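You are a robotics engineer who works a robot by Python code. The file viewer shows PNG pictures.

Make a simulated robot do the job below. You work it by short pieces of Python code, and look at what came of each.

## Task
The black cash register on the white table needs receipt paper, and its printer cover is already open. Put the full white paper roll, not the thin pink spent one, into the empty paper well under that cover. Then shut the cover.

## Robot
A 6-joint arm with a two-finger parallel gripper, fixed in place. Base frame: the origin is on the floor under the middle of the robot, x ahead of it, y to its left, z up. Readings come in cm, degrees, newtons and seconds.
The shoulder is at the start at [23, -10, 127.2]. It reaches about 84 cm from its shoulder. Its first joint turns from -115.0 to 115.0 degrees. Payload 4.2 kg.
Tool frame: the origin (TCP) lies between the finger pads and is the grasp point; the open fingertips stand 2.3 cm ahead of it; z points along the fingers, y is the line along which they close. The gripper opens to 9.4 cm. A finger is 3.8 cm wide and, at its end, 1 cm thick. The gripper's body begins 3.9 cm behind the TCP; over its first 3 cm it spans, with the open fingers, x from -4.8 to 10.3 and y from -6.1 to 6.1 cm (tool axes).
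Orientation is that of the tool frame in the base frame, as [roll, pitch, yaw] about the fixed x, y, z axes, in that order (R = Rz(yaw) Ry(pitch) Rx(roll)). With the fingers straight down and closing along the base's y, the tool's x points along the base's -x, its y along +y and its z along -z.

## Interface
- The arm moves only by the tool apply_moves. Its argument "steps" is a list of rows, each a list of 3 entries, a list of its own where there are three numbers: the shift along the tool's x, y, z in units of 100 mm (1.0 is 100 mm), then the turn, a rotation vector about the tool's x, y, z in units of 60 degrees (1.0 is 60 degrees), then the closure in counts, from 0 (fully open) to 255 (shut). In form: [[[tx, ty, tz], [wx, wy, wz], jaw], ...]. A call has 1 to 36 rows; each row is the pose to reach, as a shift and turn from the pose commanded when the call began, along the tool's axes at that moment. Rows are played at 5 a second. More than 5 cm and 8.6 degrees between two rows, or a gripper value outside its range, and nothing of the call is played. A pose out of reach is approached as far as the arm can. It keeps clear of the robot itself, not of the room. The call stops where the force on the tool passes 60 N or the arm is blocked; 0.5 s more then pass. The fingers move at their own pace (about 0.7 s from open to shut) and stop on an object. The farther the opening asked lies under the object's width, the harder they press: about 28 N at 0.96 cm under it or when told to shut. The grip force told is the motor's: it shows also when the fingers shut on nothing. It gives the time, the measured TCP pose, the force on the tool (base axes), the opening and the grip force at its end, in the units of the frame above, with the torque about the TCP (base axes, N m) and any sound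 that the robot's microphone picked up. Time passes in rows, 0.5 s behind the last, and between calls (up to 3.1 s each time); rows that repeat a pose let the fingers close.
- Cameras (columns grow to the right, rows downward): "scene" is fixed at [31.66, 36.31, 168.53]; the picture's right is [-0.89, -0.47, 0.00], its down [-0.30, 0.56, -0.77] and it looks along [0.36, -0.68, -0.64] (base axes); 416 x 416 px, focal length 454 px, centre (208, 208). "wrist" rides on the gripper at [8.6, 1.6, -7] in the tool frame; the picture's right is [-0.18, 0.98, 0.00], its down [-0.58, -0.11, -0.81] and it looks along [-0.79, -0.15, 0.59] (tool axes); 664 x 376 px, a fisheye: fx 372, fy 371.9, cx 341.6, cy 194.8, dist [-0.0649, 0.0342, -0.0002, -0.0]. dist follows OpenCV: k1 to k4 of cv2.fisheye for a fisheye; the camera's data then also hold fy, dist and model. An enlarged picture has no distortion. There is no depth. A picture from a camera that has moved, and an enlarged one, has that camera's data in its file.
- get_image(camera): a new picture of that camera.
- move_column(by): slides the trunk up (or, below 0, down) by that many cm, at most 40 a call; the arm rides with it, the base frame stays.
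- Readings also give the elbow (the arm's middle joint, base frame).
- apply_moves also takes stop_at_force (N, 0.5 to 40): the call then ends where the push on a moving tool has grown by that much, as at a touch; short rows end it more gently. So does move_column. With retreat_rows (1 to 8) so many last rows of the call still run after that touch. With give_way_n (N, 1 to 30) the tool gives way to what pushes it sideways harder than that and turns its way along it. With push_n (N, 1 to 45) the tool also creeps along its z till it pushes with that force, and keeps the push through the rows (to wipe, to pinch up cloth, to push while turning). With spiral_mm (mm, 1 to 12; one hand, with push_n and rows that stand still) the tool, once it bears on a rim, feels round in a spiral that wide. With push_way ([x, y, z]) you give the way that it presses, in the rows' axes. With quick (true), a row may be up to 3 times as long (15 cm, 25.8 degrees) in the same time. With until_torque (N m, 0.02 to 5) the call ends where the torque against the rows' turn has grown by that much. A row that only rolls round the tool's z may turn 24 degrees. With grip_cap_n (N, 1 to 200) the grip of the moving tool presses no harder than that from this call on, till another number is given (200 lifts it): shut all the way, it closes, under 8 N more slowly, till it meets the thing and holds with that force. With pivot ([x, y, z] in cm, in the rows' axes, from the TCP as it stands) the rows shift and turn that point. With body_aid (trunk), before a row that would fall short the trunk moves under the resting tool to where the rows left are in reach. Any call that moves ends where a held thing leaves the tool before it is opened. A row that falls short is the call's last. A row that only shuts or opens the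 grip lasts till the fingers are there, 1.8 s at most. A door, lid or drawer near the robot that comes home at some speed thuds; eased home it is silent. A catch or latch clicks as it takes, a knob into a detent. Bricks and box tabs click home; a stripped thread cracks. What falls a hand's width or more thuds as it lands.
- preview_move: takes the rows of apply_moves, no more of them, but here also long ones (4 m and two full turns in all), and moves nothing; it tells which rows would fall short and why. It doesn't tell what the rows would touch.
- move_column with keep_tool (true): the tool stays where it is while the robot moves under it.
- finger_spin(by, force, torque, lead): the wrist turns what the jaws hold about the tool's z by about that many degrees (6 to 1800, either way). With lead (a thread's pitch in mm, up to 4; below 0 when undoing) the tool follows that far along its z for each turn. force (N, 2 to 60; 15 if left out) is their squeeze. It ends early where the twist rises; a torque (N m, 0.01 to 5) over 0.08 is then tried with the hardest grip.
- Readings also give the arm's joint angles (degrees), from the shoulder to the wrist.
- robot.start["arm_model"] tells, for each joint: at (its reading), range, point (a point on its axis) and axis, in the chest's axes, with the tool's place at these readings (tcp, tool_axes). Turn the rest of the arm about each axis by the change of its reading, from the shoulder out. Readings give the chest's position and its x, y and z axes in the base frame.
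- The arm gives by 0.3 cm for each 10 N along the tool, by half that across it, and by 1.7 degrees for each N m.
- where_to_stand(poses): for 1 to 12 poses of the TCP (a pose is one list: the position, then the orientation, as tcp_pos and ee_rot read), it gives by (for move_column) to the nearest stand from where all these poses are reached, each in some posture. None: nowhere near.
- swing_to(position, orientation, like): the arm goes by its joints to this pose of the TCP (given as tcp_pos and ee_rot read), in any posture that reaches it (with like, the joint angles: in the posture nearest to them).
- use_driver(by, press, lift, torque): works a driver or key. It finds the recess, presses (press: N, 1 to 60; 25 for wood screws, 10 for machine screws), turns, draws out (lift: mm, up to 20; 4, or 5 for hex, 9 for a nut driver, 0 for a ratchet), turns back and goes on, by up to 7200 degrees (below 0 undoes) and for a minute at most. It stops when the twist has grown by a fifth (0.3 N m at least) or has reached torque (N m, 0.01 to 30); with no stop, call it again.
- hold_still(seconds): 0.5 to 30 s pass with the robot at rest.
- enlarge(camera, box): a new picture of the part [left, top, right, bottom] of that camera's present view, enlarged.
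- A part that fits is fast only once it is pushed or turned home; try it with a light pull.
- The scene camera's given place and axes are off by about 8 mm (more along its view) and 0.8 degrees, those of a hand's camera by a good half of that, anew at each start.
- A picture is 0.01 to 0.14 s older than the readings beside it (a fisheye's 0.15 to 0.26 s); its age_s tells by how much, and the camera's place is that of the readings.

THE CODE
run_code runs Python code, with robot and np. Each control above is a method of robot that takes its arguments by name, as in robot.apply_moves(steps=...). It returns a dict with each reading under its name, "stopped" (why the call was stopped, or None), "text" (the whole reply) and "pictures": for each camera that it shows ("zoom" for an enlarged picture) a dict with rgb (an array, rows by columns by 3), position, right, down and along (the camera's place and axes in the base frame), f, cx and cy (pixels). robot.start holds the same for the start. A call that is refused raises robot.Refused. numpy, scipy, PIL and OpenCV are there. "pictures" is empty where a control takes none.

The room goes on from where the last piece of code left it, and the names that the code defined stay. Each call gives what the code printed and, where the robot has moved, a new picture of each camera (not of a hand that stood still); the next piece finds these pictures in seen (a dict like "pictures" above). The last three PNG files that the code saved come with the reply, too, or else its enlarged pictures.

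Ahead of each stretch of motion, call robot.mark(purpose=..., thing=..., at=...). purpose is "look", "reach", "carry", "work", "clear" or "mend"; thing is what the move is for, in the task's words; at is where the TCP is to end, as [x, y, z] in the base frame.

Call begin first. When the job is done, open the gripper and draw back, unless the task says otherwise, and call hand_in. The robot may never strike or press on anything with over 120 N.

Request:
begin()

```text
The code runs in /workdir/runs/start0.
time: 0.0
tcp_pos: [30.07, -40.31, 141.37]
ee_rot: [-180.0, -0.1, -180.0]
ft_force: [-1.0, -0.7, 0.0]
wrist_torque: [0.02, -0.04, -0.04]
gripper_width: 9.43
grip_force: 0.1
joint angles: [77.0, -5.9, 0.0, 108.5, -0.3, 77.4, -76.6]
elbow: [22.85, -9.77, 162.48]
trunk travel left (down, up): [-86.7, 12.3]
chest position: [23.06, 0.08, 127.18]
chest axes: [[1.0, -0.0002, 0.0], [0.0002, 1.0, 0.0001], [0.0, -0.0001, 1.0]]
at 0 s; pictures: scene, wrist
```

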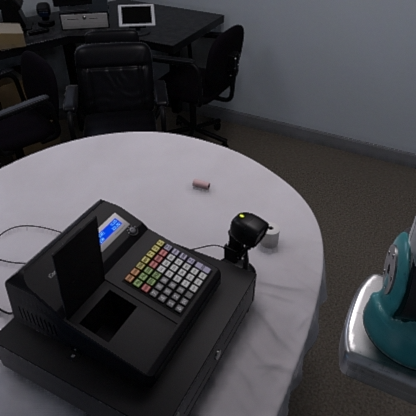

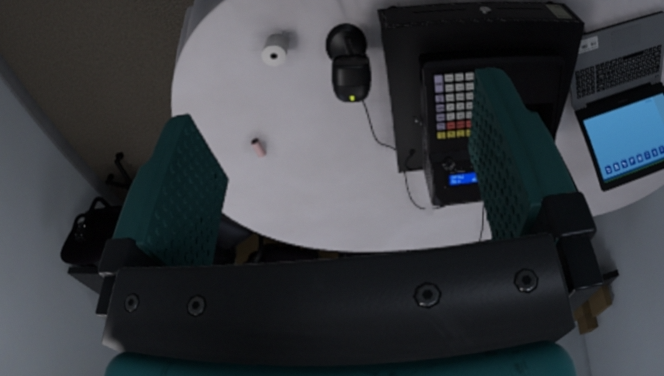

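```python
s=robot.start
for k,v in s.items():
    if k!='pictures': print(k, v)
for c,p in s['pictures'].items():
    print(c,{k:v for k,v in p.items() if k!='rgb'})
z1=robot.enlarge(camera='scene',box=[20,190,180,350])
z2=robot.enlarge(camera='scene',box=[220,195,300,275])
z3=robot.enlarge(camera='wrist',box=[235,10,385,110])
for z in (z1,z2,z3):
    print({k:(v if k!='rgb' else v.shape) for k,v in z['pictures']['zoom'].items()})
```

```text
stopped None
text time: 0.0
tcp_pos: [30.07, -40.31, 141.37]
ee_rot: [-180.0, -0.1, -180.0]
ft_force: [-1.0, -0.7, 0.0]
wrist_torque: [0.02, -0.04, -0.04]
gripper_width: 9.43
grip_force: 0.1
joint angles: [77.0, -5.9, 0.0, 108.5, -0.3, 77.4, -76.6]
elbow: [22.85, -9.77, 162.48]
trunk travel left (down, up): [-86.7, 12.3]
chest position: [23.06, 0.08, 127.18]
chest axes: [[1.0, -0.0002, 0.0], [0.0002, 1.0, 0.0001], [0.0, -0.0001, 1.0]]
time 0.0
tcp_pos [30.07, -40.31, 141.37]
ee_rot [-180.0, -0.1, -180.0]
ft_force [-1.0, -0.7, 0.0]
wrist_torque [0.02, -0.04, -0.04]
gripper_width 9.43
grip_force 0.1
joint angles [77.0, -5.9, 0.0, 108.5, -0.3, 77.4, -76.6]
elbow [22.85, -9.77, 162.48]
trunk travel left (down, up) [-86.7, 12.3]
chest position [23.06, 0.08, 127.18]
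chest axes [[1.0, -0.0002, 0.0], [0.0002, 1.0, 0.0001], [0.0, -0.0001, 1.0]]
arm_model {'at': [76.99, -5.92, 0.0, 108.48, -0.34, 77.44, -76.63], 'range': [[-112.0, 112.0], [-18.0, 155.0], [0.0, 0.0], [2.0, 147.0], [-84.0, 84.0], [-115.0, 115.0], [-172.0, 172.0]], 'point': [[0.0, -9.99, -9.99], [0.0, -9.99, 0.01], [-0.25, -8.93, 10.45], [0.0, -10.01, 35.18], [5.32, -33.05, 33.65], [7.04, -40.27, 32.0], [7.05, -40.27, 25.0]], 'axis': [[0.0, -0.0001, -1.0], [0.9743, 0.2251, 0.0], [0.0, 0.0, 0.0], [0.9743, 0.2251, 0.0], [-0.0489, 0.2119, -0.9761], [0.973, 0.2308, 0.0013], [0.0013, 0.0003, -1.0]], 'slides': [False, False, False, False, False, False, False], 'tcp': [7.06, -40.27, 14.3], 'tool_axes': [[-1.0, 0.0005, -0.0013], [0.0005, 1.0, 0.0003], [0.0013, 0.0003, -1.0]]}
scene {'position': array([ 31.66,  36.31, 168.53]), 'right': array([-0.8853, -0.4651,  0.    ]), 'down': array([-0.2963,  0.564 , -0.7708]), 'along': array([ 0.3585, -0.6824, -0.6371]), 'f': 453.5, 'cx': 208.0, 'cy': 208.0, 'age_s': 0.126}
wrist {'position': array([ 21.42, -38.7 , 148.55]), 'right': array([1.846e-01, 9.828e-01, 8.000e-04]), 'down': array([ 0.58  , -0.1096,  0.8072]), 'along': array([ 0.7934, -0.1485, -0.5903]), 'f': 372.0, 'cx': 341.6, 'cy': 194.8, 'fy': 371.9, 'dist': array([-0.0649,  0.0342, -0.0002, -0.    ]), 'model': 'fisheye', 'age_s': 0.194}
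{'position': array([ 31.66,  36.31, 168.53]), 'right': array([-0.8853, -0.4651,  0.    ]), 'down': array([-0.2963,  0.564 , -0.7708]), 'along': array([ 0.3585, -0.6824, -0.6371]), 'f': 1179.0, 'cx': 488.8, 'cy': 46.8, 'age_s': 0.126, 'rgb': (416, 416, 3)}
{'position': array([ 31.66,  36.31, 168.53]), 'right': array([-0.8853, -0.4651,  0.    ]), 'down': array([-0.2963,  0.564 , -0.7708]), 'along': array([ 0.3585, -0.6824, -0.6371]), 'f': 2358.0, 'cx': -62.4, 'cy': 67.6, 'age_s': 0.126, 'rgb': (416, 416, 3)}
{'position': array([ 21.42, -38.7 , 148.55]), 'right': array([1.846e-01, 9.828e-01, 8.000e-04]), 'down': array([ 0.58  , -0.1096,  0.8072]), 'along': array([ 0.7934, -0.1485, -0.5903]), 'f': 1441.5, 'cx': 475.8, 'cy': 913.1, 'age_s': 0.194, 'rgb': (664, 664, 3)}
at 0 s; pictures: 002_zoom.png, 003_zoom.png, 004_zoom.png
```

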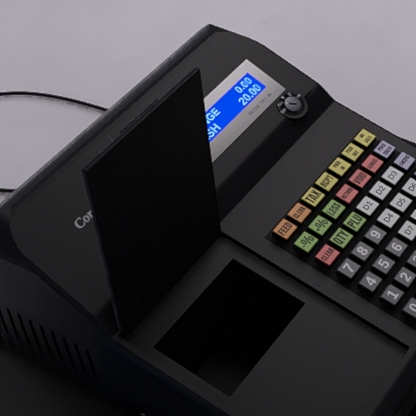

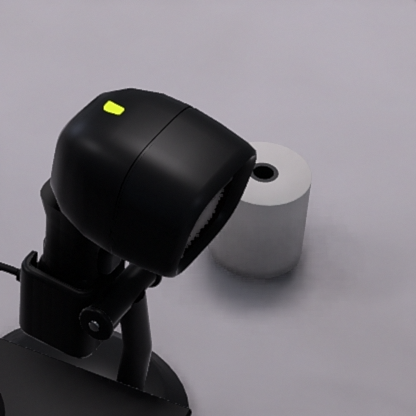

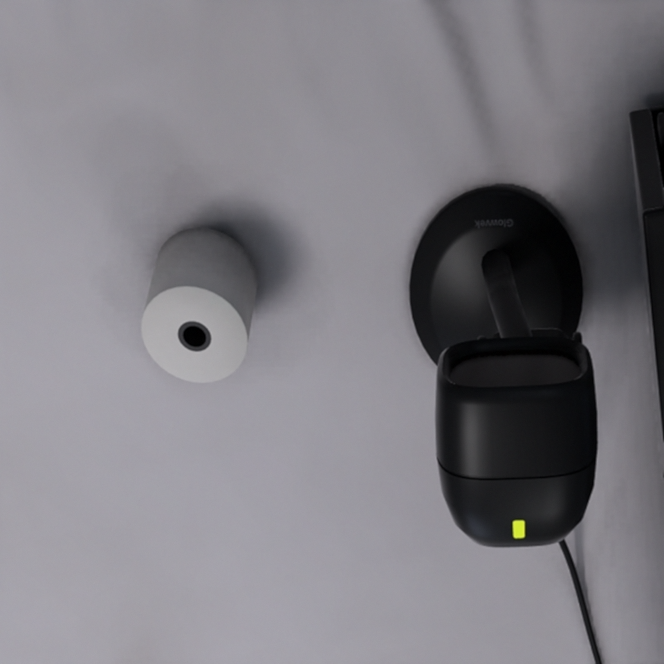

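```python
import cv2
from PIL import Image
from scipy.spatial.transform import Rotation as Rot
np.set_printoptions(precision=2,suppress=True)
def ray(p,u,v):
    if p.get('model')=='fisheye':
        K=np.array([[p['f'],0,p['cx']],[0,p['fy'],p['cy']],[0,0,1]])
        x,y=cv2.fisheye.undistortPoints(np.array([[[u,v]]],float),K,np.array(p['dist'],float))[0,0]
    else:
        x=(u-p['cx'])/p['f'];y=(v-p['cy'])/p['f']
    d=x*p['right']+y*p['down']+p['along']
    return np.array(p['position'],float),d/np.linalg.norm(d)
def tri(*rs):
    A=np.zeros((3,3));b=np.zeros(3)
    for o,d in rs:
        M=np.eye(3)-np.outer(d,d);A+=M;b+=M@o
    X=np.linalg.solve(A,b)
    return X,[round(float(np.linalg.norm(np.cross(X-o,d))),2) for o,d in rs]
def onz(r,z):
    o,d=r;return o+d*(z-o[2])/d[2]
def proj(p,X):
    X=np.atleast_2d(X)-p['position']
    c=np.stack([X@p['right'],X@p['down'],X@p['along']],1)
    if p.get('model')=='fisheye':
        K=np.array([[p['f'],0,p['cx']],[0,p['fy'],p['cy']],[0,0,1]])
        return cv2.fisheye.projectPoints(c[None].astype(float),np.zeros(3),np.zeros(3),K,np.array(p['dist'],float))[0][0]
    return np.stack([p['f']*c[:,0]/c[:,2]+p['cx'],p['f']*c[:,1]/c[:,2]+p['cy']],1)
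def bright(p,name,g=0.5,sc=2):
    a=(p['rgb']/255.)**g*255
    im=Image.fromarray(a.astype(np.uint8));im=im.resize((int(im.width*sc),int(im.height*sc)),Image.BICUBIC);im.save(name)
def Z(cam,box): return robot.enlarge(camera=cam,box=box)['pictures']['zoom']
S1,S2,W3=[z['pictures']['zoom'] for z in (z1,z2,z3)]
print('roll top',tri(ray(S2,264,172),ray(W3,194,336)))
print('led',tri(ray(S2,114,107),ray(W3,518,529)))
W4=Z('wrist',[400,50,510,220])
S3=Z('scene',[90,190,230,330])
bright(S1,'a.png');bright(S3,'b.png');bright(W4,'c.png',sc=1.5)
print(W4['rgb'].shape)
```

```text
roll top (array([ 62.04, -61.69,  77.54]), [0.18, 0.18])
led (array([ 64.67, -44.75,  94.23]), [0.16, 0.16])
(664, 664, 3)
at 0 s; pictures: a.png, b.png, c.png
```

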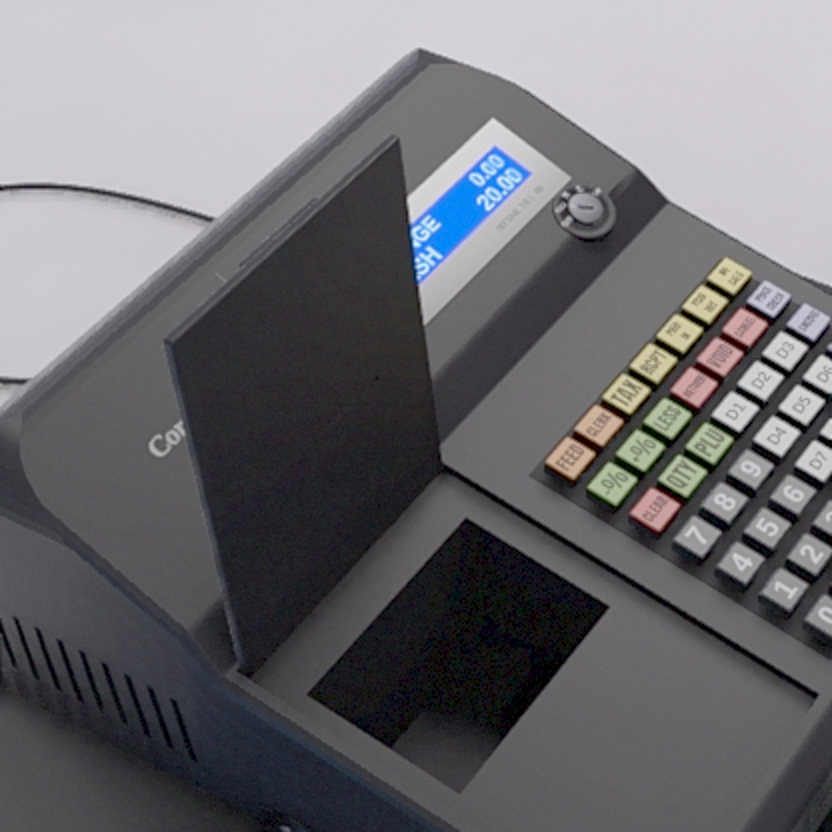

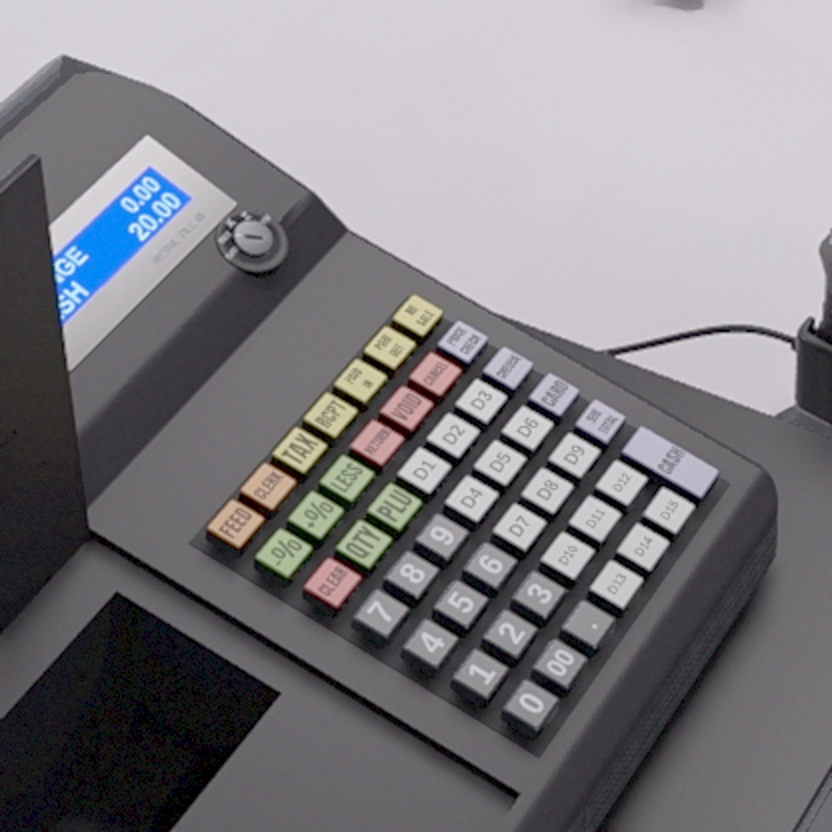

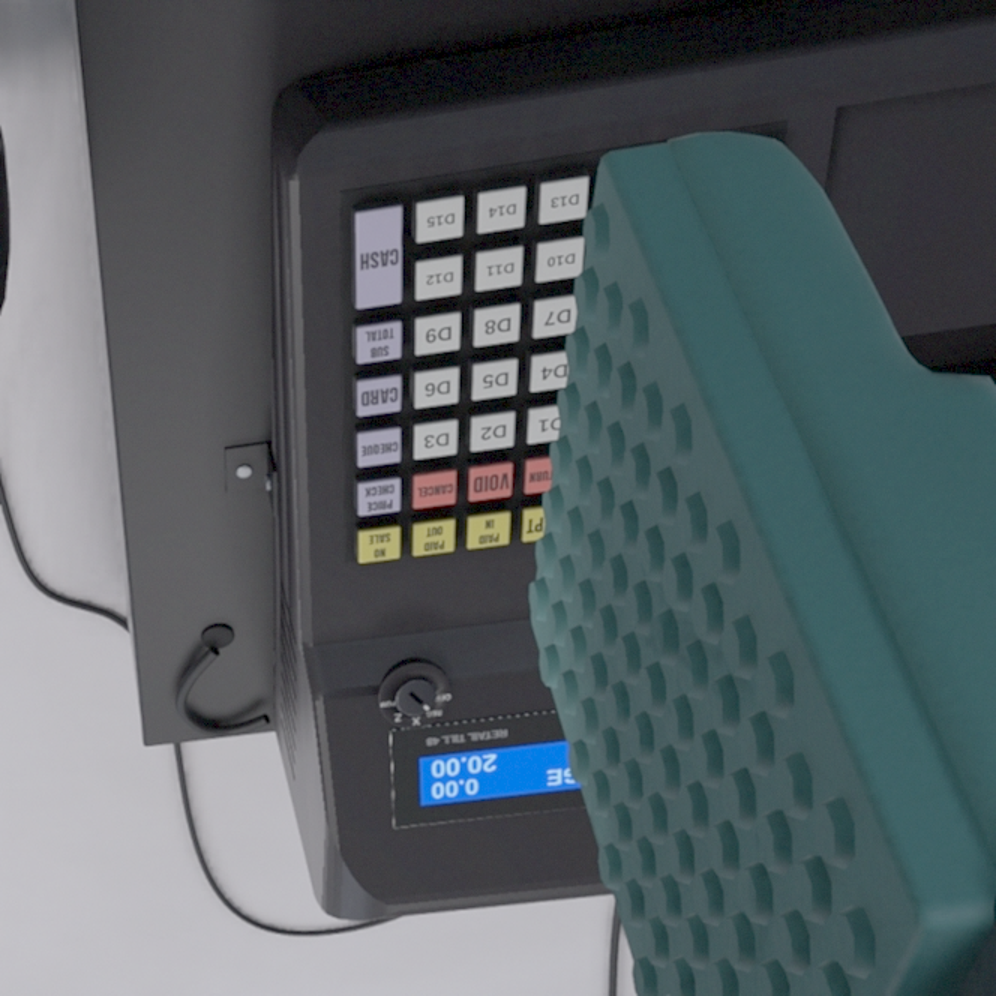

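```python
def rs(p,u,v,sc): return ray(p,(u+.5)/sc-.5,(v+.5)/sc-.5)
pairs={'nosale':((418,314),(379,544)),'paidout':((389,345),(433,537)),'paidin':((359,378),(488,531)),'price':((462,338),(379,498)),'cancel':((436,371),(434,490)),'void':((407,407),(490,483)),
'cheque':((508,365),(379,447)),'card':((554,392),(379,396)),'sub':((602,419),(379,342)),'cash':((671,459),(379,257)),'D15':((670,509),(439,218)),'D14':((644,545),(501,209)),'D13':((616,584),(564,199)),'D12':((621,481),(438,277)),'D11':((594,516),(499,269)),'D3':((481,399),(435,440)),'D2':((453,433),(492,431)),'key':((254,236),(417,698)),'lcdTR':((151,166),(421,805)),'lcdBR':((193,198),(419,757)),'recessFR':((519,794),(836,107))}
P={}
for k,(a,b) in pairs.items():
    X,e=tri(rs(S3,*a,2),rs(W4,*b,1.5));P[k]=X;print(k,X,e)
K=np.array([P[k] for k in list(P)[:17]])
c=K.mean(0);n=np.linalg.svd(K-c)[2][2];n*=np.sign(n[2]);print(c,n, np.degrees(np.arccos(n[2])))
def onp(r,c,n):
    o,d=r;return o+d*((c-o)@n)/(d@n)
c0=P['recessFR']-n*0.5
for k,uv in {'wBR':(466,518),'wFR':(609,606),'wFL':(461,793),'wBL':(307,694),'hR':(441,470),'hL':(246,678),'recFR':(815,707)}.items():
    print(k,onp(rs(S1,*uv,2),c0,n))
S4=Z('scene',[55,265,185,395])
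bright(S4,'a.png',g=0.4)
S5=Z('scene',[70,280,145,355])
bright(S5,'b.png',g=0.4)
W5=Z('wrist',[490,30,600,140])
bright(W5,'c.png',g=0.4,sc=1.5)
```

```text
nosale [ 78.22 -27.6   93.36] [0.21, 0.21]
paidout [ 78.22 -25.5   93.41] [0.18, 0.18]
paidin [ 78.23 -23.37  93.47] [0.18, 0.18]
price [ 76.17 -27.61  92.9 ] [0.18, 0.18]
cancel [ 76.07 -25.5   92.96] [0.18, 0.18]
void [ 76.07 -23.35  92.94] [0.22, 0.22]
cheque [ 74.03 -27.6   92.33] [0.14, 0.14]
card [ 71.93 -27.59  91.8 ] [0.14, 0.14]
sub [ 69.76 -27.59  91.3 ] [0.13, 0.13]
cash [ 66.63 -27.59  90.48] [0.06, 0.06]
D15 [ 65.55 -25.49  90.21] [0.06, 0.06]
D14 [ 65.53 -23.35  90.29] [0.06, 0.06]
D13 [ 65.54 -21.19  90.27] [0.05, 0.05]
D12 [ 67.71 -25.48  90.73] [0.07, 0.07]
D11 [ 67.7  -23.34  90.82] [0.07, 0.07]
D3 [ 74.02 -25.48  92.36] [0.17, 0.17]
D2 [ 73.97 -23.36  92.4 ] [0.13, 0.13]
key [ 84.9  -26.2   95.99] [0.29, 0.29]
lcdTR [ 89.64 -26.11  97.99] [0.39, 0.39]
lcdBR [ 87.7  -26.13  96.95] [0.31, 0.31]
recessFR [ 64.37 -12.02  89.14] [0.03, 0.03]
[ 72.08 -25.35  91.88] [-0.25 -0.02  0.97] 14.231536015907253
wBR [ 80.31 -10.63  92.68]
wFR [ 73.4  -10.68  90.93]
wFL [73.27 -0.68 91.05]
wBL [80.28 -0.63 92.83]
hR [ 82.49 -11.91  93.21]
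hL [82.48  0.16 93.4 ]
recFR [ 64.36 -11.74  88.63]
at 0 s; pictures: a.png, b.png, c.png
```

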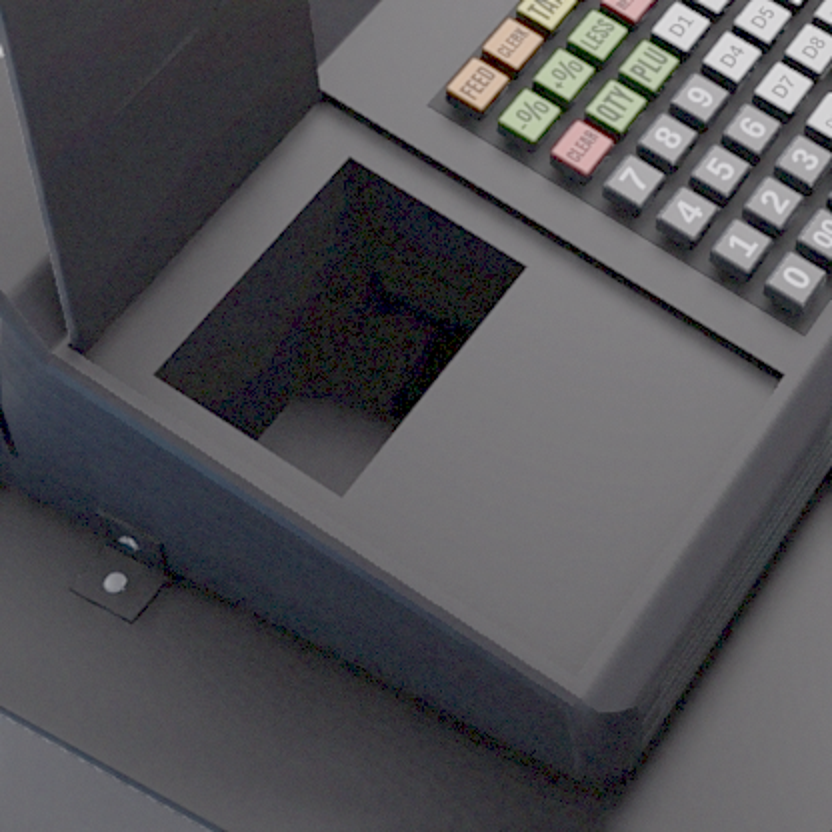

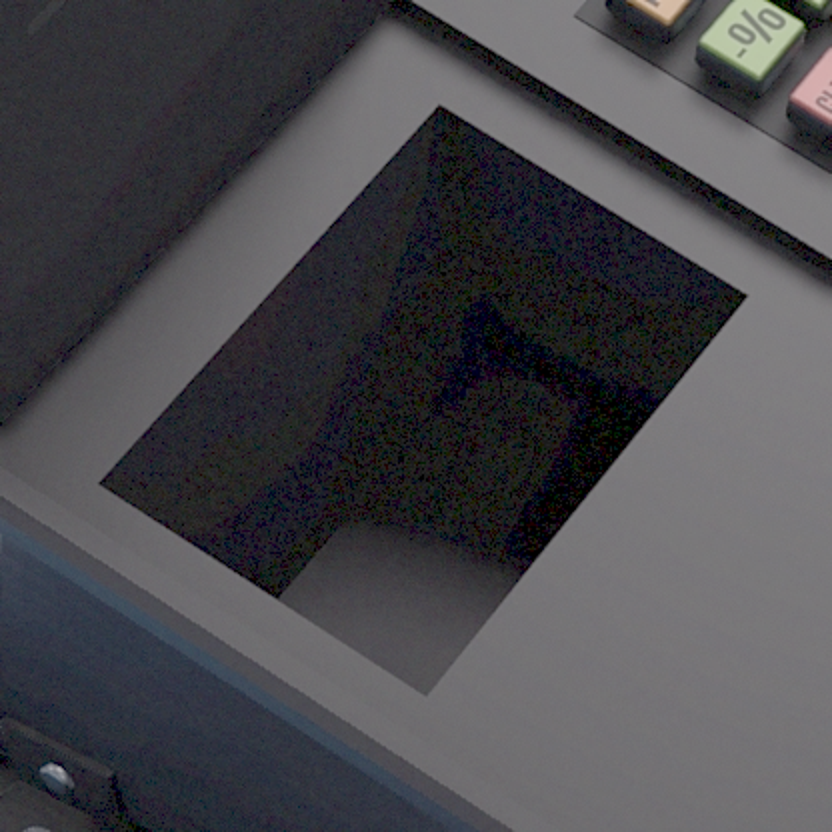

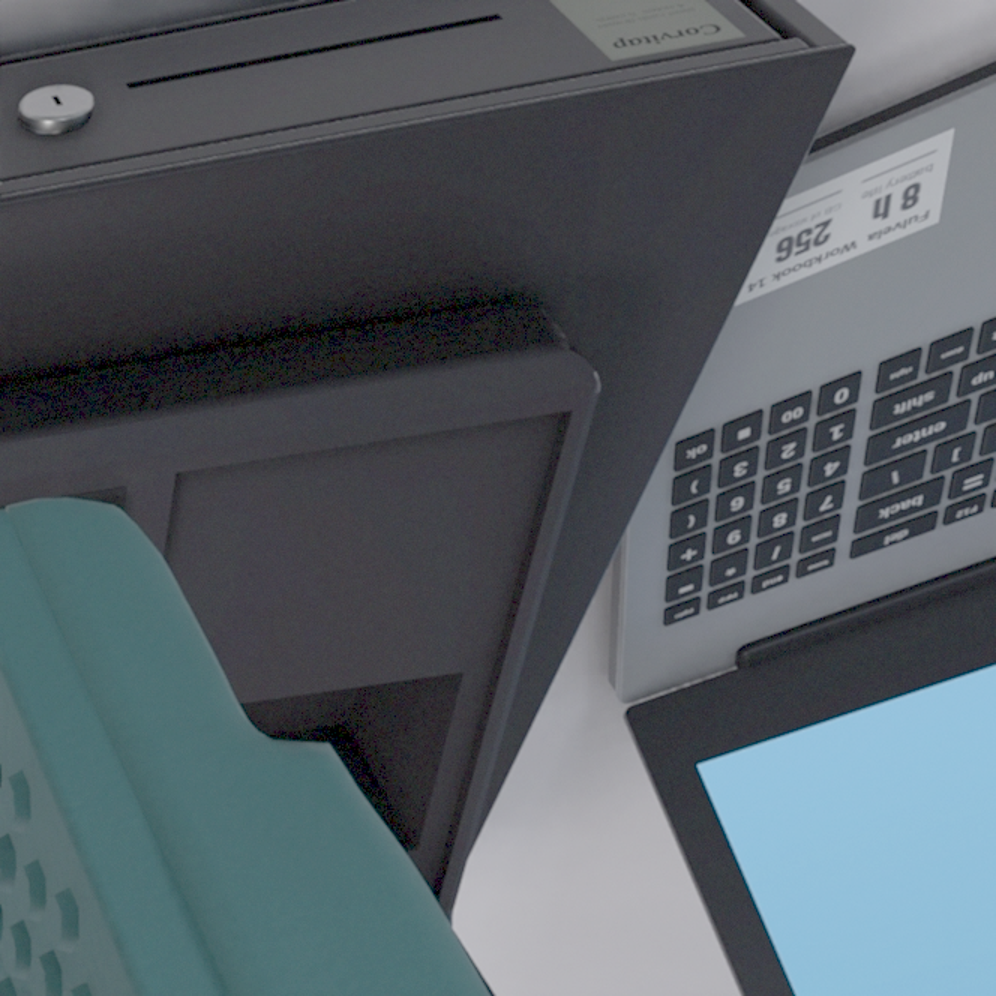

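```python
def ZA(cam,box,n=8):
    ps=[Z(cam,box) for _ in range(n)]
    p=dict(ps[0]);p['rgb']=np.mean([q['rgb'].astype(float) for q in ps],0);return p
def stretch(p,name,hi=40,g=0.6,sc=2):
    a=np.clip(p['rgb']/hi,0,1)**g*255
    im=Image.fromarray(a.astype(np.uint8));im=im.resize((int(im.width*sc),int(im.height*sc)),Image.BICUBIC);im.save(name)
print('wFL',tri(rs(S5,428,695,2),rs(W5,463,674,1.5)))
print('wBL',tri(rs(S5,99,483,2),rs(W5,416,850,1.5)))
S6=ZA('scene',[70,280,145,355],12)
stretch(S6,'a.png',hi=20)
W6=ZA('wrist',[250,22,305,77],3); bright(W6,'b.png',g=1,sc=1.5)
S7=ZA('scene',[245,210,295,260],3); bright(S7,'c.png',g=1)
```

```text
wFL (array([73.34, -0.67, 91.15]), [0.14, 0.14])
wBL (array([80.45, -0.68, 92.85]), [0.18, 0.18])
at 0 s; pictures: a.png, b.png, c.png
```

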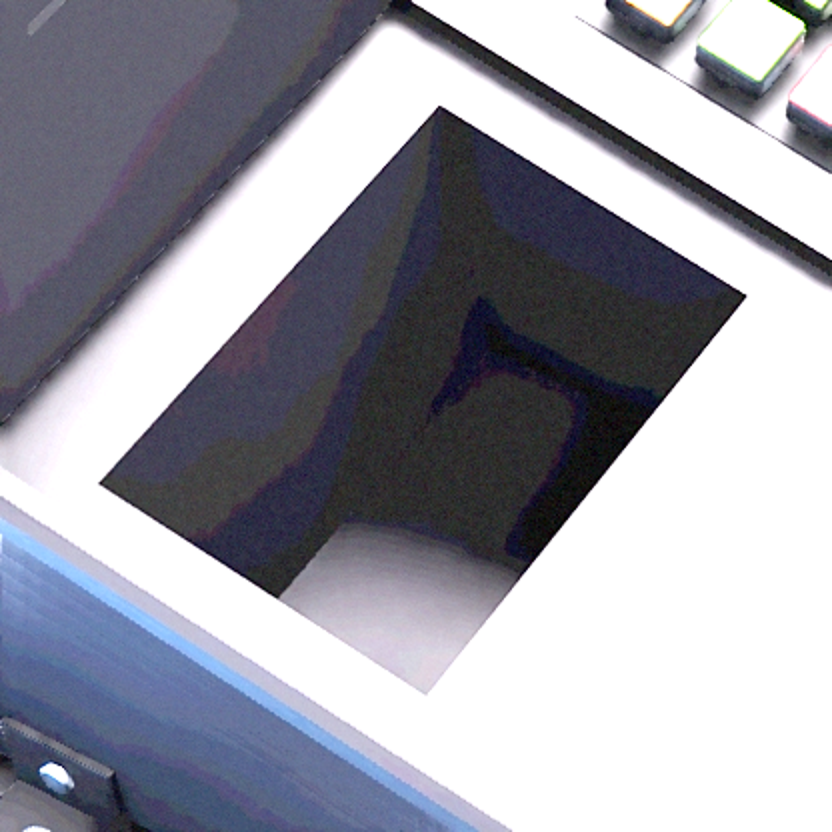

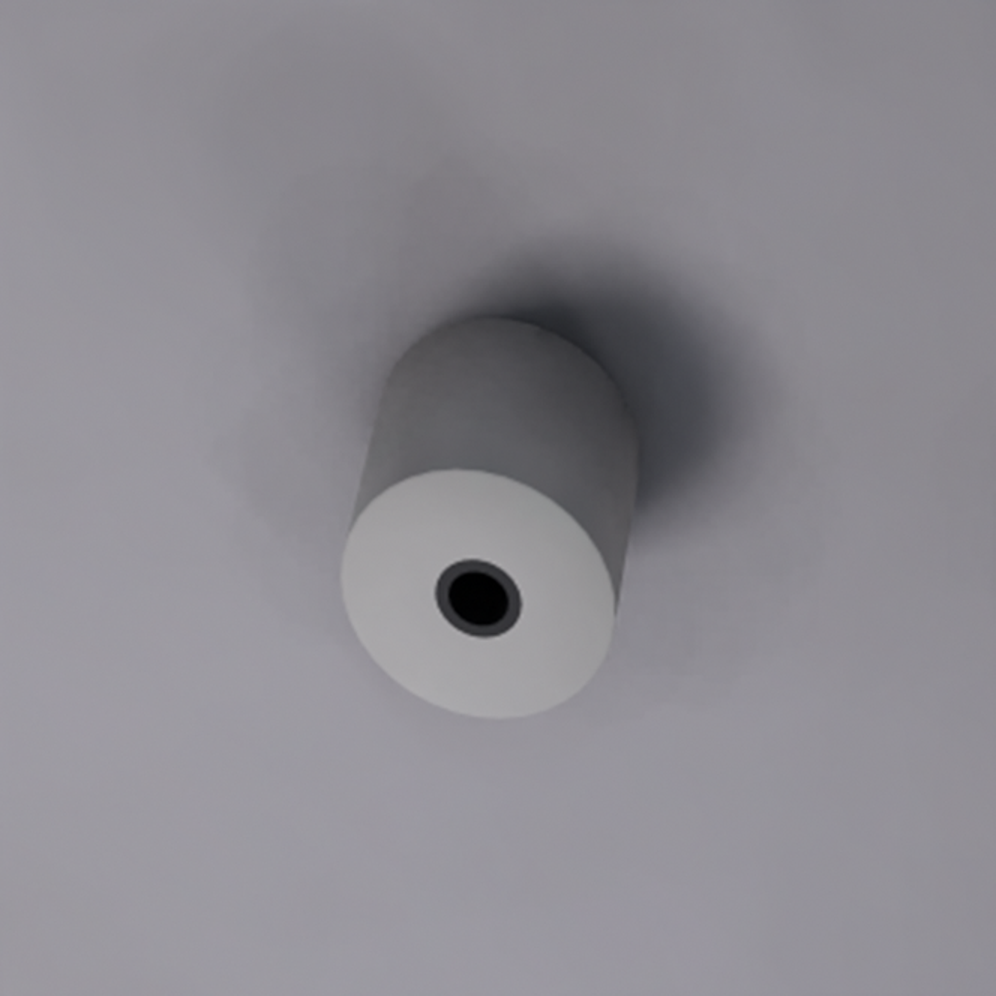

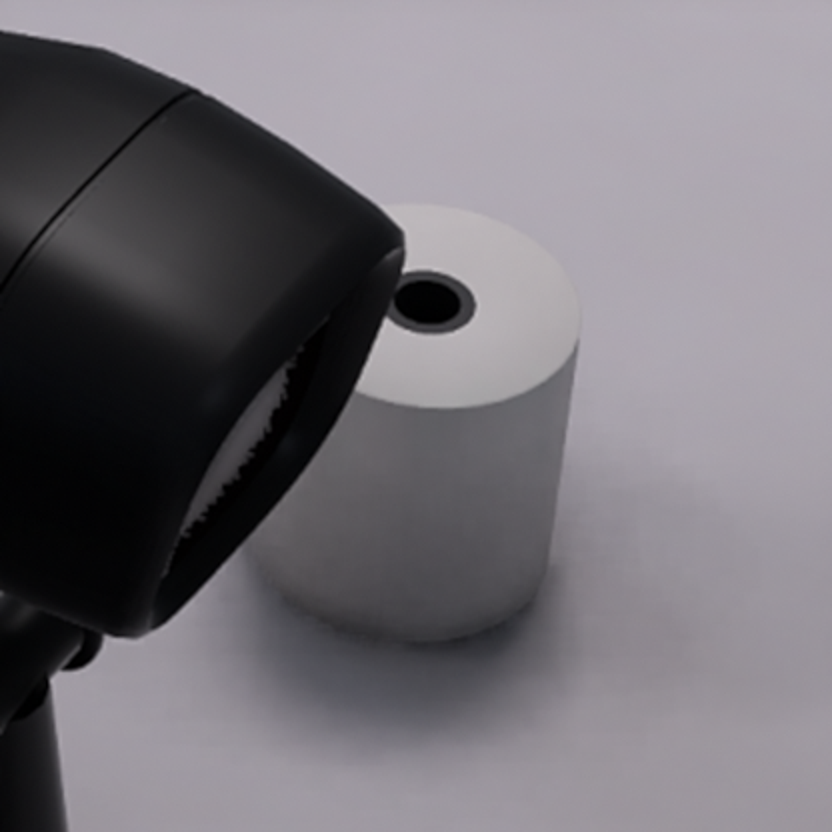

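```python
T,e=tri(rs(S7,427,301,2),rs(W6,478.5,598,1.5));print(T,e)
for uv in [(342,575),(460,469),(615,615),(497,718)]:
    print('W',np.linalg.norm(onz(rs(W6,*uv,1.5),T[2])-T))
for uv in [(580,318),(445,408),(420,204)]:
    print('S',np.linalg.norm(onz(rs(S7,*uv,2),T[2])-T))
for h in [5.5,5.7,5.9,6.1]:
    print(h,np.linalg.norm((onz(rs(S7,420,643,2),T[2]-h)-T)[:2]),np.linalg.norm((onz(rs(W6,495,317,1.5),T[2]-h)-T)[:2]))
# well floor
for uv in [(345,522),(280,596),(483,330)]:
    print('floor on back wall',onp(rs(S6,*uv,2),np.array([80.3,0,0]),np.array([1,0,0])))
# cover top corners
print(onp(rs(S1,399,140,2),np.array([0,-11.8,0]),np.array([0,1,0])), onp(rs(S1,175,346,2),np.array([0,0.3,0]),np.array([0,1,0])),onp(rs(S1,166,342,2),np.array([0,0.3,0]),np.array([0,1,0])))
print('recess FL', onp(rs(W5,572,411,1.5),P['recessFR'],n), onp(rs(W5,176,473,1.5),P['recessFR'],n))
# scanner
for nm,uv,z in [('base',(410,285),72.5),('base',(583,285),72.5),('base',(500,184),72.5),('head',(437,440),92),('head',(597,440),92),('head',(445,350),90)]:
    print(nm,onz(ray(W3,*uv),z))
W0=s['pictures']['wrist'];S0=s['pictures']['scene']
for uv in [(172,95),(180,55),(200,22),(220,3)]: print('table edge',onz(ray(W0,*uv),71.8))
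for uv in [(324,260),(318,300),(300,350),(280,400),(310,205)]: print('table edge S',onz(ray(S0,*uv),71.8))
S8=ZA('scene',[40,205,120,285],6);bright(S8,'a.png',g=0.45)
S9=ZA('scene',[276,200,416,416],2);bright(S9,'b.png',g=0.7)
bright(S0,'c.png',g=0.6,sc=2.4)
```

```text
[ 62.07 -61.67  77.53] [0.16, 0.16]
W 2.8136426516144577
W 2.6747822780268797
W 2.8303913648101386
W 3.0236937125983956
S 2.8474192881842018
S 3.01764277414898
S 2.4492200103900568
5.5 3.3421464654579234 2.8752252531287983
5.7 3.1415598858443854 2.7653410700463787
5.9 2.9417035076150015 2.6558750372933826
6.1 2.7427369592573823 2.5468810722780444
floor on back wall [80.3  -5.89 85.12]
floor on back wall [80.3  -3.89 85.2 ]
floor on back wall [ 80.3  -10.54  85.85]
[ 80.89 -11.8  112.23] [ 80.45   0.3  112.66] [ 80.84   0.3  112.67]
recess FL [64.31  0.4  89.32] [ 64.4  -12.01  89.15]
base [ 64.39 -50.45  72.5 ]
base [ 66.18 -40.93  72.5 ]
base [ 59.74 -44.53  72.5 ]
head [ 60.97 -47.89  92.  ]
head [ 62.32 -40.68  92.  ]
head [ 57.81 -46.89  90.  ]
table edge [ 69.52 -95.73  71.8 ]
table edge [ 58.09 -87.11  71.8 ]
table edge [ 50.93 -77.96  71.8 ]
table edge [ 47.73 -71.38  71.8 ]
table edge S [ 44.74 -61.92  71.8 ]
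table edge S [ 41.86 -46.68  71.8 ]
table edge S [ 41.14 -29.78  71.8 ]
table edge S [ 40.95 -15.64  71.8 ]
table edge S [ 56.35 -84.72  71.8 ]
at 0 s; pictures: a.png, b.png, c.png
```

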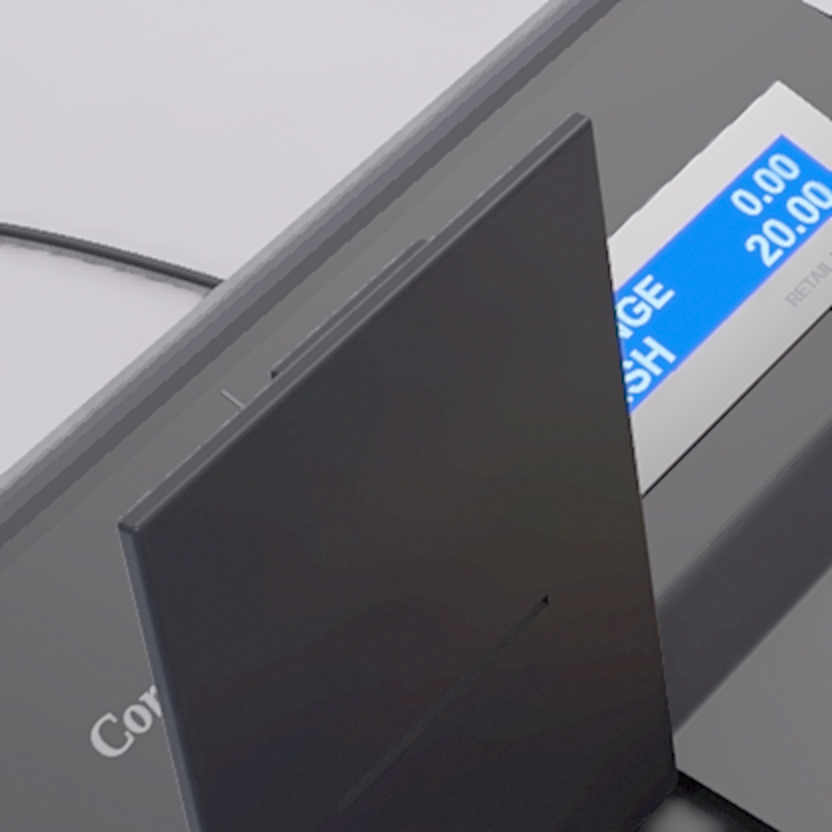

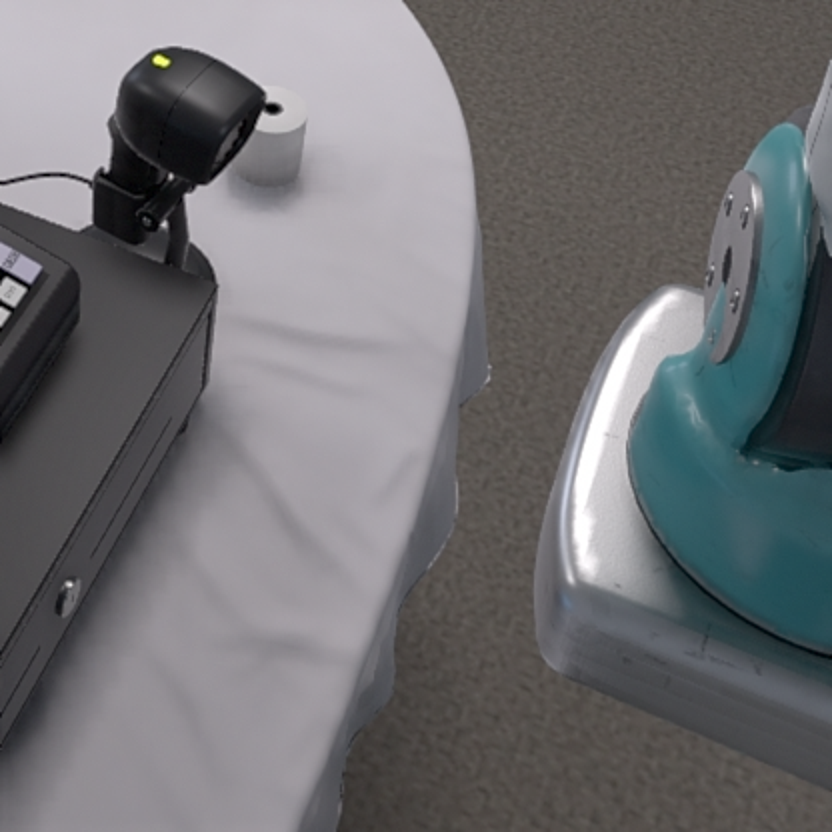

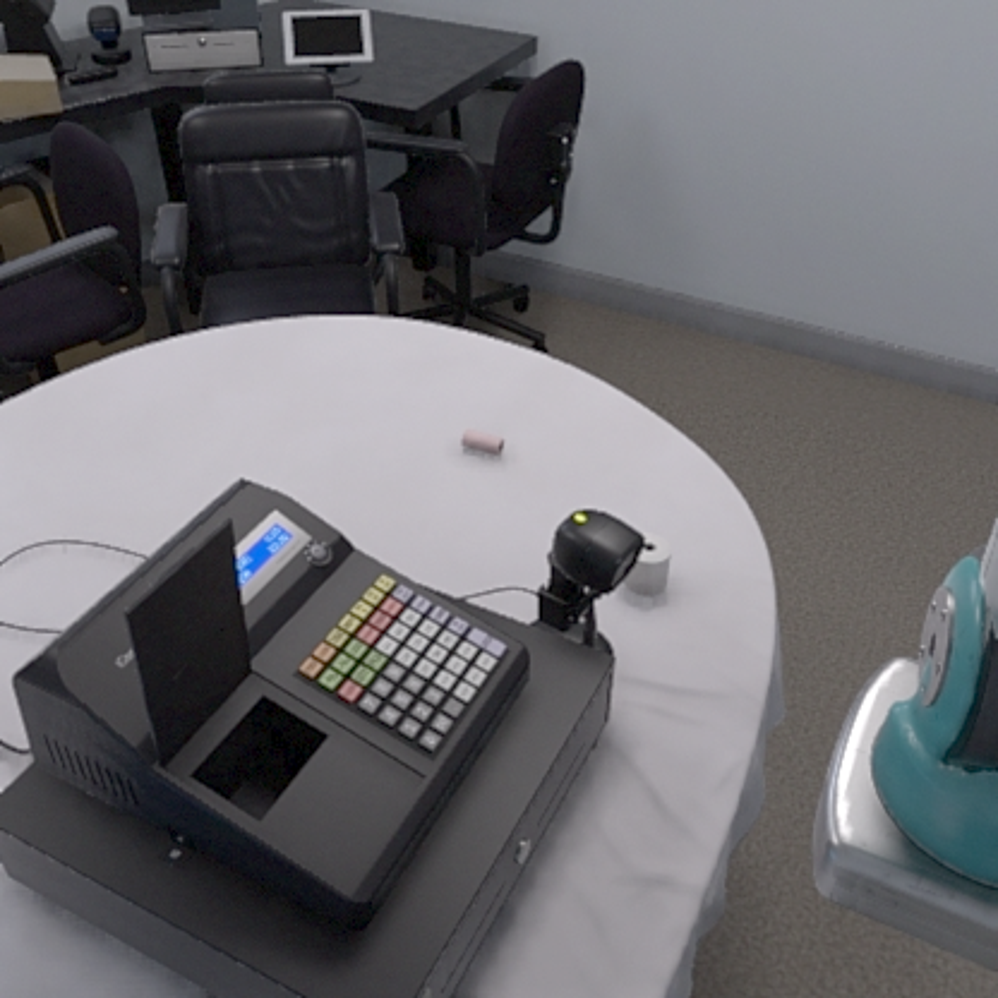

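```python
from scipy.optimize import least_squares
am=s['arm_model'];IDX=[0,1,3,4,5,6]
Q0=np.array(am['at'])[IDX];RNG=np.array(am['range'])[IDX];PT=np.array(am['point'])[IDX];AX=np.array(am['axis'])[IDX];AX/=np.linalg.norm(AX,axis=1)[:,None]
TCP0=np.array(am['tcp']);RT0=np.array(am['tool_axes']).T
def rod(a,t):
    K=np.array([[0,-a[2],a[1]],[a[2],0,-a[0]],[-a[1],a[0],0]]);return np.eye(3)+np.sin(t)*K+(1-np.cos(t))*K@K
def fk(q,h):
    R=np.eye(3);t=np.array([23.06,0.08,h]);pts=[]
    for i in range(6):
        pts.append(R@PT[i]+t)
        Ri=rod(AX[i],np.radians(q[i]-Q0[i]));t=t+R@(PT[i]-Ri@PT[i]);R=R@Ri
    return R@TCP0+t,R@RT0,np.array(pts)
def ik(p,R,h,q0):
    def f(q):
        a,b,_=fk(q,h);return np.r_[a-p,20*Rot.from_matrix(b@R.T).as_rotvec()]
    r=least_squares(f,np.clip(q0,RNG[:,0]+.1,RNG[:,1]-.1),bounds=(RNG[:,0],RNG[:,1]),max_nfev=60,xtol=1e-5,ftol=1e-5)
    return r.x,np.linalg.norm(r.fun)
RD=np.diag([-1.,1,-1])
def ori(az,tilt,spin=0):
    # fingers lean by tilt from straight down toward azimuth az; spin 0: camera below
    return Rot.from_euler('z',az,degrees=True).as_matrix()@Rot.from_euler('y',-tilt,degrees=True).as_matrix()@RD@Rot.from_euler('z',spin,degrees=True).as_matrix()
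# scanner head features
print('scanner top-front right',tri(ray(S2,255,150),ray(W3,441,378)))
print('scanner low-front left',tri(ray(S2,175,276),ray(W3,575,338)))
print('drawer FR',tri(rs(S9,216,285,2),ray(W3,631,111)))
print('chest plate',[onz(rs(S9,*uv,2),z) for uv in [(540,600),(660,290)] for z in (110,116)])
C=np.array([62.05,-61.67,74.68])
def sdbox(p,lo,hi):
    return np.linalg.norm(np.maximum(np.maximum(lo-p,p-hi),0),axis=-1)
SC=(np.array([56.5,-49.5,70]),np.array([70,-39.5,95]))
def clr(q,h):
    p,R,pts=fk(q,h)
    seg=lambda a,b:a+(b-a)*np.linspace(0,1,8)[:,None]
    L=np.vstack([seg(pts[2],pts[3]),seg(pts[3],pts[4]),seg(pts[4],pts[5])])
    B=np.array([[x,y,z] for x in(-4.8,3,10.3) for y in(-6.1,0,6.1) for z in(-3.9,-10)])@R.T+p
    return round(sdbox(L,*SC).min(),1),round(sdbox(B,*SC).min(),1)
for h in (102,108,114):
  for tilt,spin in((35,0),(55,180)):
    for az in(-40,-20,0,20,40):
        R=ori(az,tilt,spin);best=None
        for q0 in([60,50,40,-40,40,-50],[60,50,40,-40,40,120],[60,50,40,40,40,-50]):
            q,e=ik(C-R[:,2],R,h,np.array(q0,float))
            if best is None or e<best[1]-1e-3:best=(q,e)
        print(h,tilt,az,best[0].round(0),round(best[1],2),clr(best[0],h))
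```

```text
scanner top-front right (array([ 57.91, -47.08,  92.11]), [0.1, 0.1])
scanner low-front left (array([ 59.42, -41.15,  88.16]), [0.04, 0.04])
drawer FR (array([ 55.25, -37.88,  81.69]), [2.09, 2.09])
chest plate [array([ 31.94,  -5.49, 110.  ]), array([ 31.91,  -1.2 , 116.  ]), array([ 31.34, -23.39, 110.  ]), array([ 31.38, -17.27, 116.  ])]
102 35 -40 [ 57.  66.  79. -10.   2. -14.] 0.0 (np.float64(5.7), np.float64(0.3))
102 35 -20 [ 62.  69.  72. -23.  11. -32.] 0.0 (np.float64(9.5), np.float64(3.5))
102 35 0 [ 66.  75.  58. -35.  26. -44.] 0.0 (np.float64(12.2), np.float64(6.1))
102 35 20 [ 68.  90.  24. -57.  47. -39.] 0.48 (np.float64(14.0), np.float64(5.7))
102 35 40 [ 68.  89.  27. -58.  52. -55.] 3.53 (np.float64(13.1), np.float64(4.0))
102 55 -40 [ 60.  68.  87. -18. -27. 160.] 0.0 (np.float64(5.8), np.float64(0.0))
102 55 -20 [ 67.  73.  77. -38. -11. 140.] 0.0 (np.float64(9.5), np.float64(3.9))
102 55 0 [ 71.  81.  57. -52.  11. 134.] 0.0 (np.float64(12.8), np.float64(6.1))
102 55 20 [ 73.  96.  22. -69.  31. 144.] 1.95 (np.float64(14.1), np.float64(4.2))
102 55 40 [ 72.  93.  25. -72.  38. 133.] 6.23 (np.float64(13.0), np.float64(0.8))
108 35 -40 [ 57.  74.  73. -10.  -1. -14.] 0.0 (np.float64(5.8), np.float64(0.3))
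108 35 -20 [ 62.  77.  66. -23.   9. -33.] 0.0 (np.float64(9.5), np.float64(3.5))
108 35 0 [ 66.  84.  51. -35.  25. -45.] 0.0 (np.float64(12.2), np.float64(6.1))
108 35 20 [ 68.  97.  22. -51.  44. -45.] 1.1 (np.float64(13.4), np.float64(5.2))
108 35 40 [ 67.  95.  24. -53.  49. -60.] 4.04 (np.float64(12.7), np.float64(3.6))
108 55 -40 [ 60.  77.  81. -19. -30. 159.] 0.0 (np.float64(5.8), np.float64(0.0))
108 55 -20 [ 67.  82.  70. -38. -12. 139.] 0.0 (np.float64(9.5), np.float64(3.9))
108 55 0 [ 71.  91.  46. -52.  11. 135.] 0.0 (np.float64(12.8), np.float64(6.1))
108 55 20 [ 73. 101.  21. -65.  29. 139.] 2.9 (np.float64(13.3), np.float64(3.5))
108 55 40 [ 72.  99.  24. -67.  37. 127.] 7.0 (np.float64(12.4), np.float64(0.2))
114 35 -40 [ 57.  83.  65. -10.  -2. -14.] 0.0 (np.float64(5.8), np.float64(0.3))
114 35 -20 [ 62.  87.  57. -23.   8. -33.] 0.0 (np.float64(9.5), np.float64(3.5))
114 35 0 [ 66.  95.  37. -36.  26. -43.] 0.0 (np.float64(12.2), np.float64(6.1))
114 35 20 [ 67. 103.  19. -46.  41. -50.] 2.17 (np.float64(12.4), np.float64(4.4))
114 35 40 [ 67. 101.  21. -47.  47. -66.] 4.96 (np.float64(11.8), np.float64(2.9))
114 55 -40 [ 60.  87.  72. -19. -30. 159.] 0.0 (np.float64(5.8), np.float64(0.0))
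114 55 -20 [ 67.  92.  59. -38. -12. 139.] 0.0 (np.float64(9.5), np.float64(3.9))
114 55 0 [ 72. 109.  17. -55.  18. 144.] 0.16 (np.float64(12.7), np.float64(5.9))
114 55 20 [ 72. 107.  19. -59.  26. 134.] 4.24 (np.float64(12.2), np.float64(2.5))
114 55 40 [ 71. 104.  22. -61.  35. 122.] 8.12 (np.float64(11.5), np.float64(0.0))
at 0 s; pictures: none, as the robot has not moved
```

```python
def best_ik(p,R,h,seeds):
    b=None
    for q0 in seeds:
        q,e=ik(np.array(p,float),R,h,np.array(q0,float))
        if b is None or e<b[1]-1e-3:b=(q,e)
    return b
R1=ori(-5,58,180);G1=C-R1[:,2]*1.0+[0,0,.7]
for h in (103,106):
    print('h',h)
    L=[('pre',G1-R1[:,2]*6+[0,0,6],R1),('pick',G1,R1)]
    for xy,az in(((54,-62),-35),((53,-61),-45),((53,-62),-55)):
        R2=ori(az,32,0);c2=np.array([*xy,74.65]);L.append((f'lay{az}',c2-R2[:,2],R2))
        R3=ori(az+90,0,0);L.append(('regrip',c2-1.5*R3[:,2],R3))
    L+= [('well',[76.5,-5.65,89.4],ori(0,15)),('above',[73,-5.65,104],ori(0,15)),('cover',[80,-5.65,116],ori(0,15,90)),('cover-',[80,-5.65,116],ori(0,15,-90)),('cover2',[64,-5.65,95],ori(0,60,-90)),('press',[66,-5.65,92],ori(0,15,-90))]
    for nm,p,R in L:
        q,e=best_ik(p,R,h,([60,50,60,-20,30,-50],[60,50,60,-40,20,120],[0,50,60,0,40,0]))
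        print(nm,q.round(0),round(e,2),clr(q,h))
```

```text
h 103
pre [ 77.  65.  79. -54.   6. 130.] 0.0 (np.float64(14.4), np.float64(5.6))
pick [ 71.  80.  62. -51.   3. 133.] 0.0 (np.float64(12.1), np.float64(5.5))
lay-35 [ 66.  64.  86. -16.   2. -27.] 0.0 (np.float64(11.7), np.float64(5.6))
regrip [  59.   71.   58.    0.   51. -114.] 0.0 (np.float64(10.0), np.float64(6.9))
lay-45 [ 64.  62.  92. -10.  -4. -17.] 0.0 (np.float64(10.6), np.float64(4.5))
regrip [  60.   69.   64.    0.   47. -105.] 0.0 (np.float64(10.0), np.float64(5.8))
lay-55 [62. 62. 90. -4. -4. -6.] 0.0 (np.float64(10.0), np.float64(3.9))
regrip [ 60.  70.  60.   0.  49. -95.] 0.0 (np.float64(10.6), np.float64(5.7))
well [-5. 41. 97.  2. 27.  4.] 0.0 (np.float64(34.4), np.float64(27.7))
above [-6. 23. 98.  2. 44.  4.] 0.0 (np.float64(39.0), np.float64(29.5))
cover [-5. 32. 61.  4. 72. 91.] 0.0 (np.float64(46.7), np.float64(37.3))
cover- [ -5.  32.  61.   5.  72. -89.] 0.0 (np.float64(46.7), np.float64(33.2))
cover2 [-15.  24. 147.  20. -48. -67.] 0.11 (np.float64(34.3), np.float64(23.6))
press [ -7.  26. 121.   2.  19. -84.] 0.0 (np.float64(34.6), np.float64(23.5))
h 106
pre [ 77.  69.  77. -54.   5. 128.] 0.0 (np.float64(14.4), np.float64(5.6))
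pick [ 71.  85.  58. -51.   3. 133.] 0.0 (np.float64(12.1), np.float64(5.5))
lay-35 [ 66.  68.  84. -16.   0. -27.] 0.0 (np.float64(11.7), np.float64(5.6))
regrip [  59.   75.   56.    0.   49. -114.] 0.0 (np.float64(10.1), np.float64(6.9))
lay-45 [ 64.  66.  89. -10.  -6. -17.] 0.0 (np.float64(10.6), np.float64(4.5))
regrip [  60.   73.   62.    0.   46. -105.] 0.0 (np.float64(10.1), np.float64(5.8))
lay-55 [62. 66. 88. -4. -6. -6.] 0.0 (np.float64(10.0), np.float64(3.9))
regrip [ 60.  74.  58.   0.  48. -95.] 0.0 (np.float64(10.7), np.float64(5.7))
well [-5. 44. 98.  1. 23.  4.] 0.0 (np.float64(34.4), np.float64(27.7))
above [ -6.  25. 100.   2.  40.   4.] 0.0 (np.float64(39.0), np.float64(29.5))
cover [-5. 31. 67.  3. 67. 92.] 0.0 (np.float64(46.7), np.float64(37.3))
cover- [ -5.  31.  67.   3.  67. -88.] 0.0 (np.float64(46.7), np.float64(33.2))
cover2 [-17.  31. 147.  25. -54. -61.] 0.08 (np.float64(34.3), np.float64(23.6))
press [ -7.  30. 122.   2.  14. -84.] 0.0 (np.float64(34.6), np.float64(23.5))
at 0 s; pictures: none, as the robot has not moved
```

```python
from scipy.spatial.transform import Slerp
from scipy.interpolate import CubicSpline
last=s
def pose(r=None):
    r=r or last
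    return np.array(r['tcp_pos'],float),Rot.from_euler('xyz',r['ee_rot'],degrees=True).as_matrix()
def qnow(): return np.array(last['joint angles'])[IDX]
def hnow(): return last['chest position'][2]
def rows(path):
    p0,R0=pose()
    return [[(R0.T@(np.array(p)-p0)/10).tolist(),(Rot.from_matrix(R0.T@R).as_rotvec(degrees=True)/60).tolist(),int(round(j))] for p,R,j in path]
def steps(path):
    p0,R0=pose();a=[];b=[]
    for p,R,j in path:
        a.append(np.linalg.norm(p-p0));b.append(np.degrees(Rot.from_matrix(R0.T@R).magnitude()));p0,R0=p,R
    return round(max(a),2),round(max(b),2)
def go(path,**k):
    global last
    last=robot.apply_moves(steps=rows(path),**k);print(last['text']);print('stopped',last['stopped']);return last
def ease(n,a=0.2):
    t=(np.arange(n)+.5)/n;v=np.minimum(1,np.minimum(t,1-t)/a);return np.cumsum(v)/v.sum()
def line(p1,R1_,n,j0,j1=None,start=None):
    p0,R0=start or pose();j1=j0 if j1 is None else j1
    sl=Slerp([0,1],Rot.from_matrix([R0,R1_]))
    return [(p0+(np.array(p1)-p0)*t,sl(min(t,1)).as_matrix(),j0+(j1-j0)*t) for t in ease(n)]
PRE1=G1-R1[:,2]*6+[0,0,5]
robot.mark(purpose='reach',thing='full white paper roll',at=PRE1.tolist())
last=robot.move_column(by=-22);print(last['text'])
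h=hnow();qa=qnow();qb,e=ik(PRE1,R1,h,np.array([77,67,78,-54,5,129.]))
print(qb,e,fk(qa,h)[0]-pose()[0])
off=pose()[0]-fk(qa,h)[0]
path=[]
for t in ease(32,.15):
    q=qa+(qb-qa)*t;p,R,_=fk(q,h);path.append((p+off*(1-t),R,0))
print(steps(path),[ (pp[0].round(0).tolist()) for pp in path[::4]])
print(min(clr(qa+(qb-qa)*t,h)[1] for t in ease(32)))
pv=robot.preview_move(steps=rows(path));print(pv['text'])
```

```text
time: 3.2
tcp_pos: [30.19, -40.23, 119.48]
ee_rot: [-180.0, -0.1, -180.0]
ft_force: [0.3, 0.0, 0.6]
wrist_torque: [0.01, -0.04, -0.02]
gripper_width: 9.43
grip_force: 0.0
joint angles: [77.0, -5.9, 0.0, 108.4, -0.3, 77.5, -76.6]
elbow: [23.15, -10.08, 140.25]
trunk travel left (down, up): [-64.7, 34.3]
chest position: [23.03, -0.01, 105.11]
chest axes: [[1.0, 0.0, 0.0], [0.0, 1.0, 0.0001], [0.0, -0.0001, 1.0]]
[ 76.69  68.82  76.62 -53.87   4.66 128.33] 1.0599417733440538e-13 [-0.08  0.02 -0.04]
(np.float64(2.15), np.float64(8.66)) [[30.0, -40.0, 119.0], [32.0, -45.0, 117.0], [36.0, -51.0, 112.0], [41.0, -56.0, 107.0], [45.0, -59.0, 102.0], [49.0, -61.0, 96.0], [53.0, -62.0, 90.0], [56.0, -61.0, 85.0]]
2.1
would fall short: row 30 (row 30: the arm can't take that pose from this posture; short by 0.7 cm and 306.0 degrees; another posture of the arm reaches the last pose; with body_aid the robot looks for a place from which the rows are in reach)
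at 3 s; pictures: scene, wrist
```

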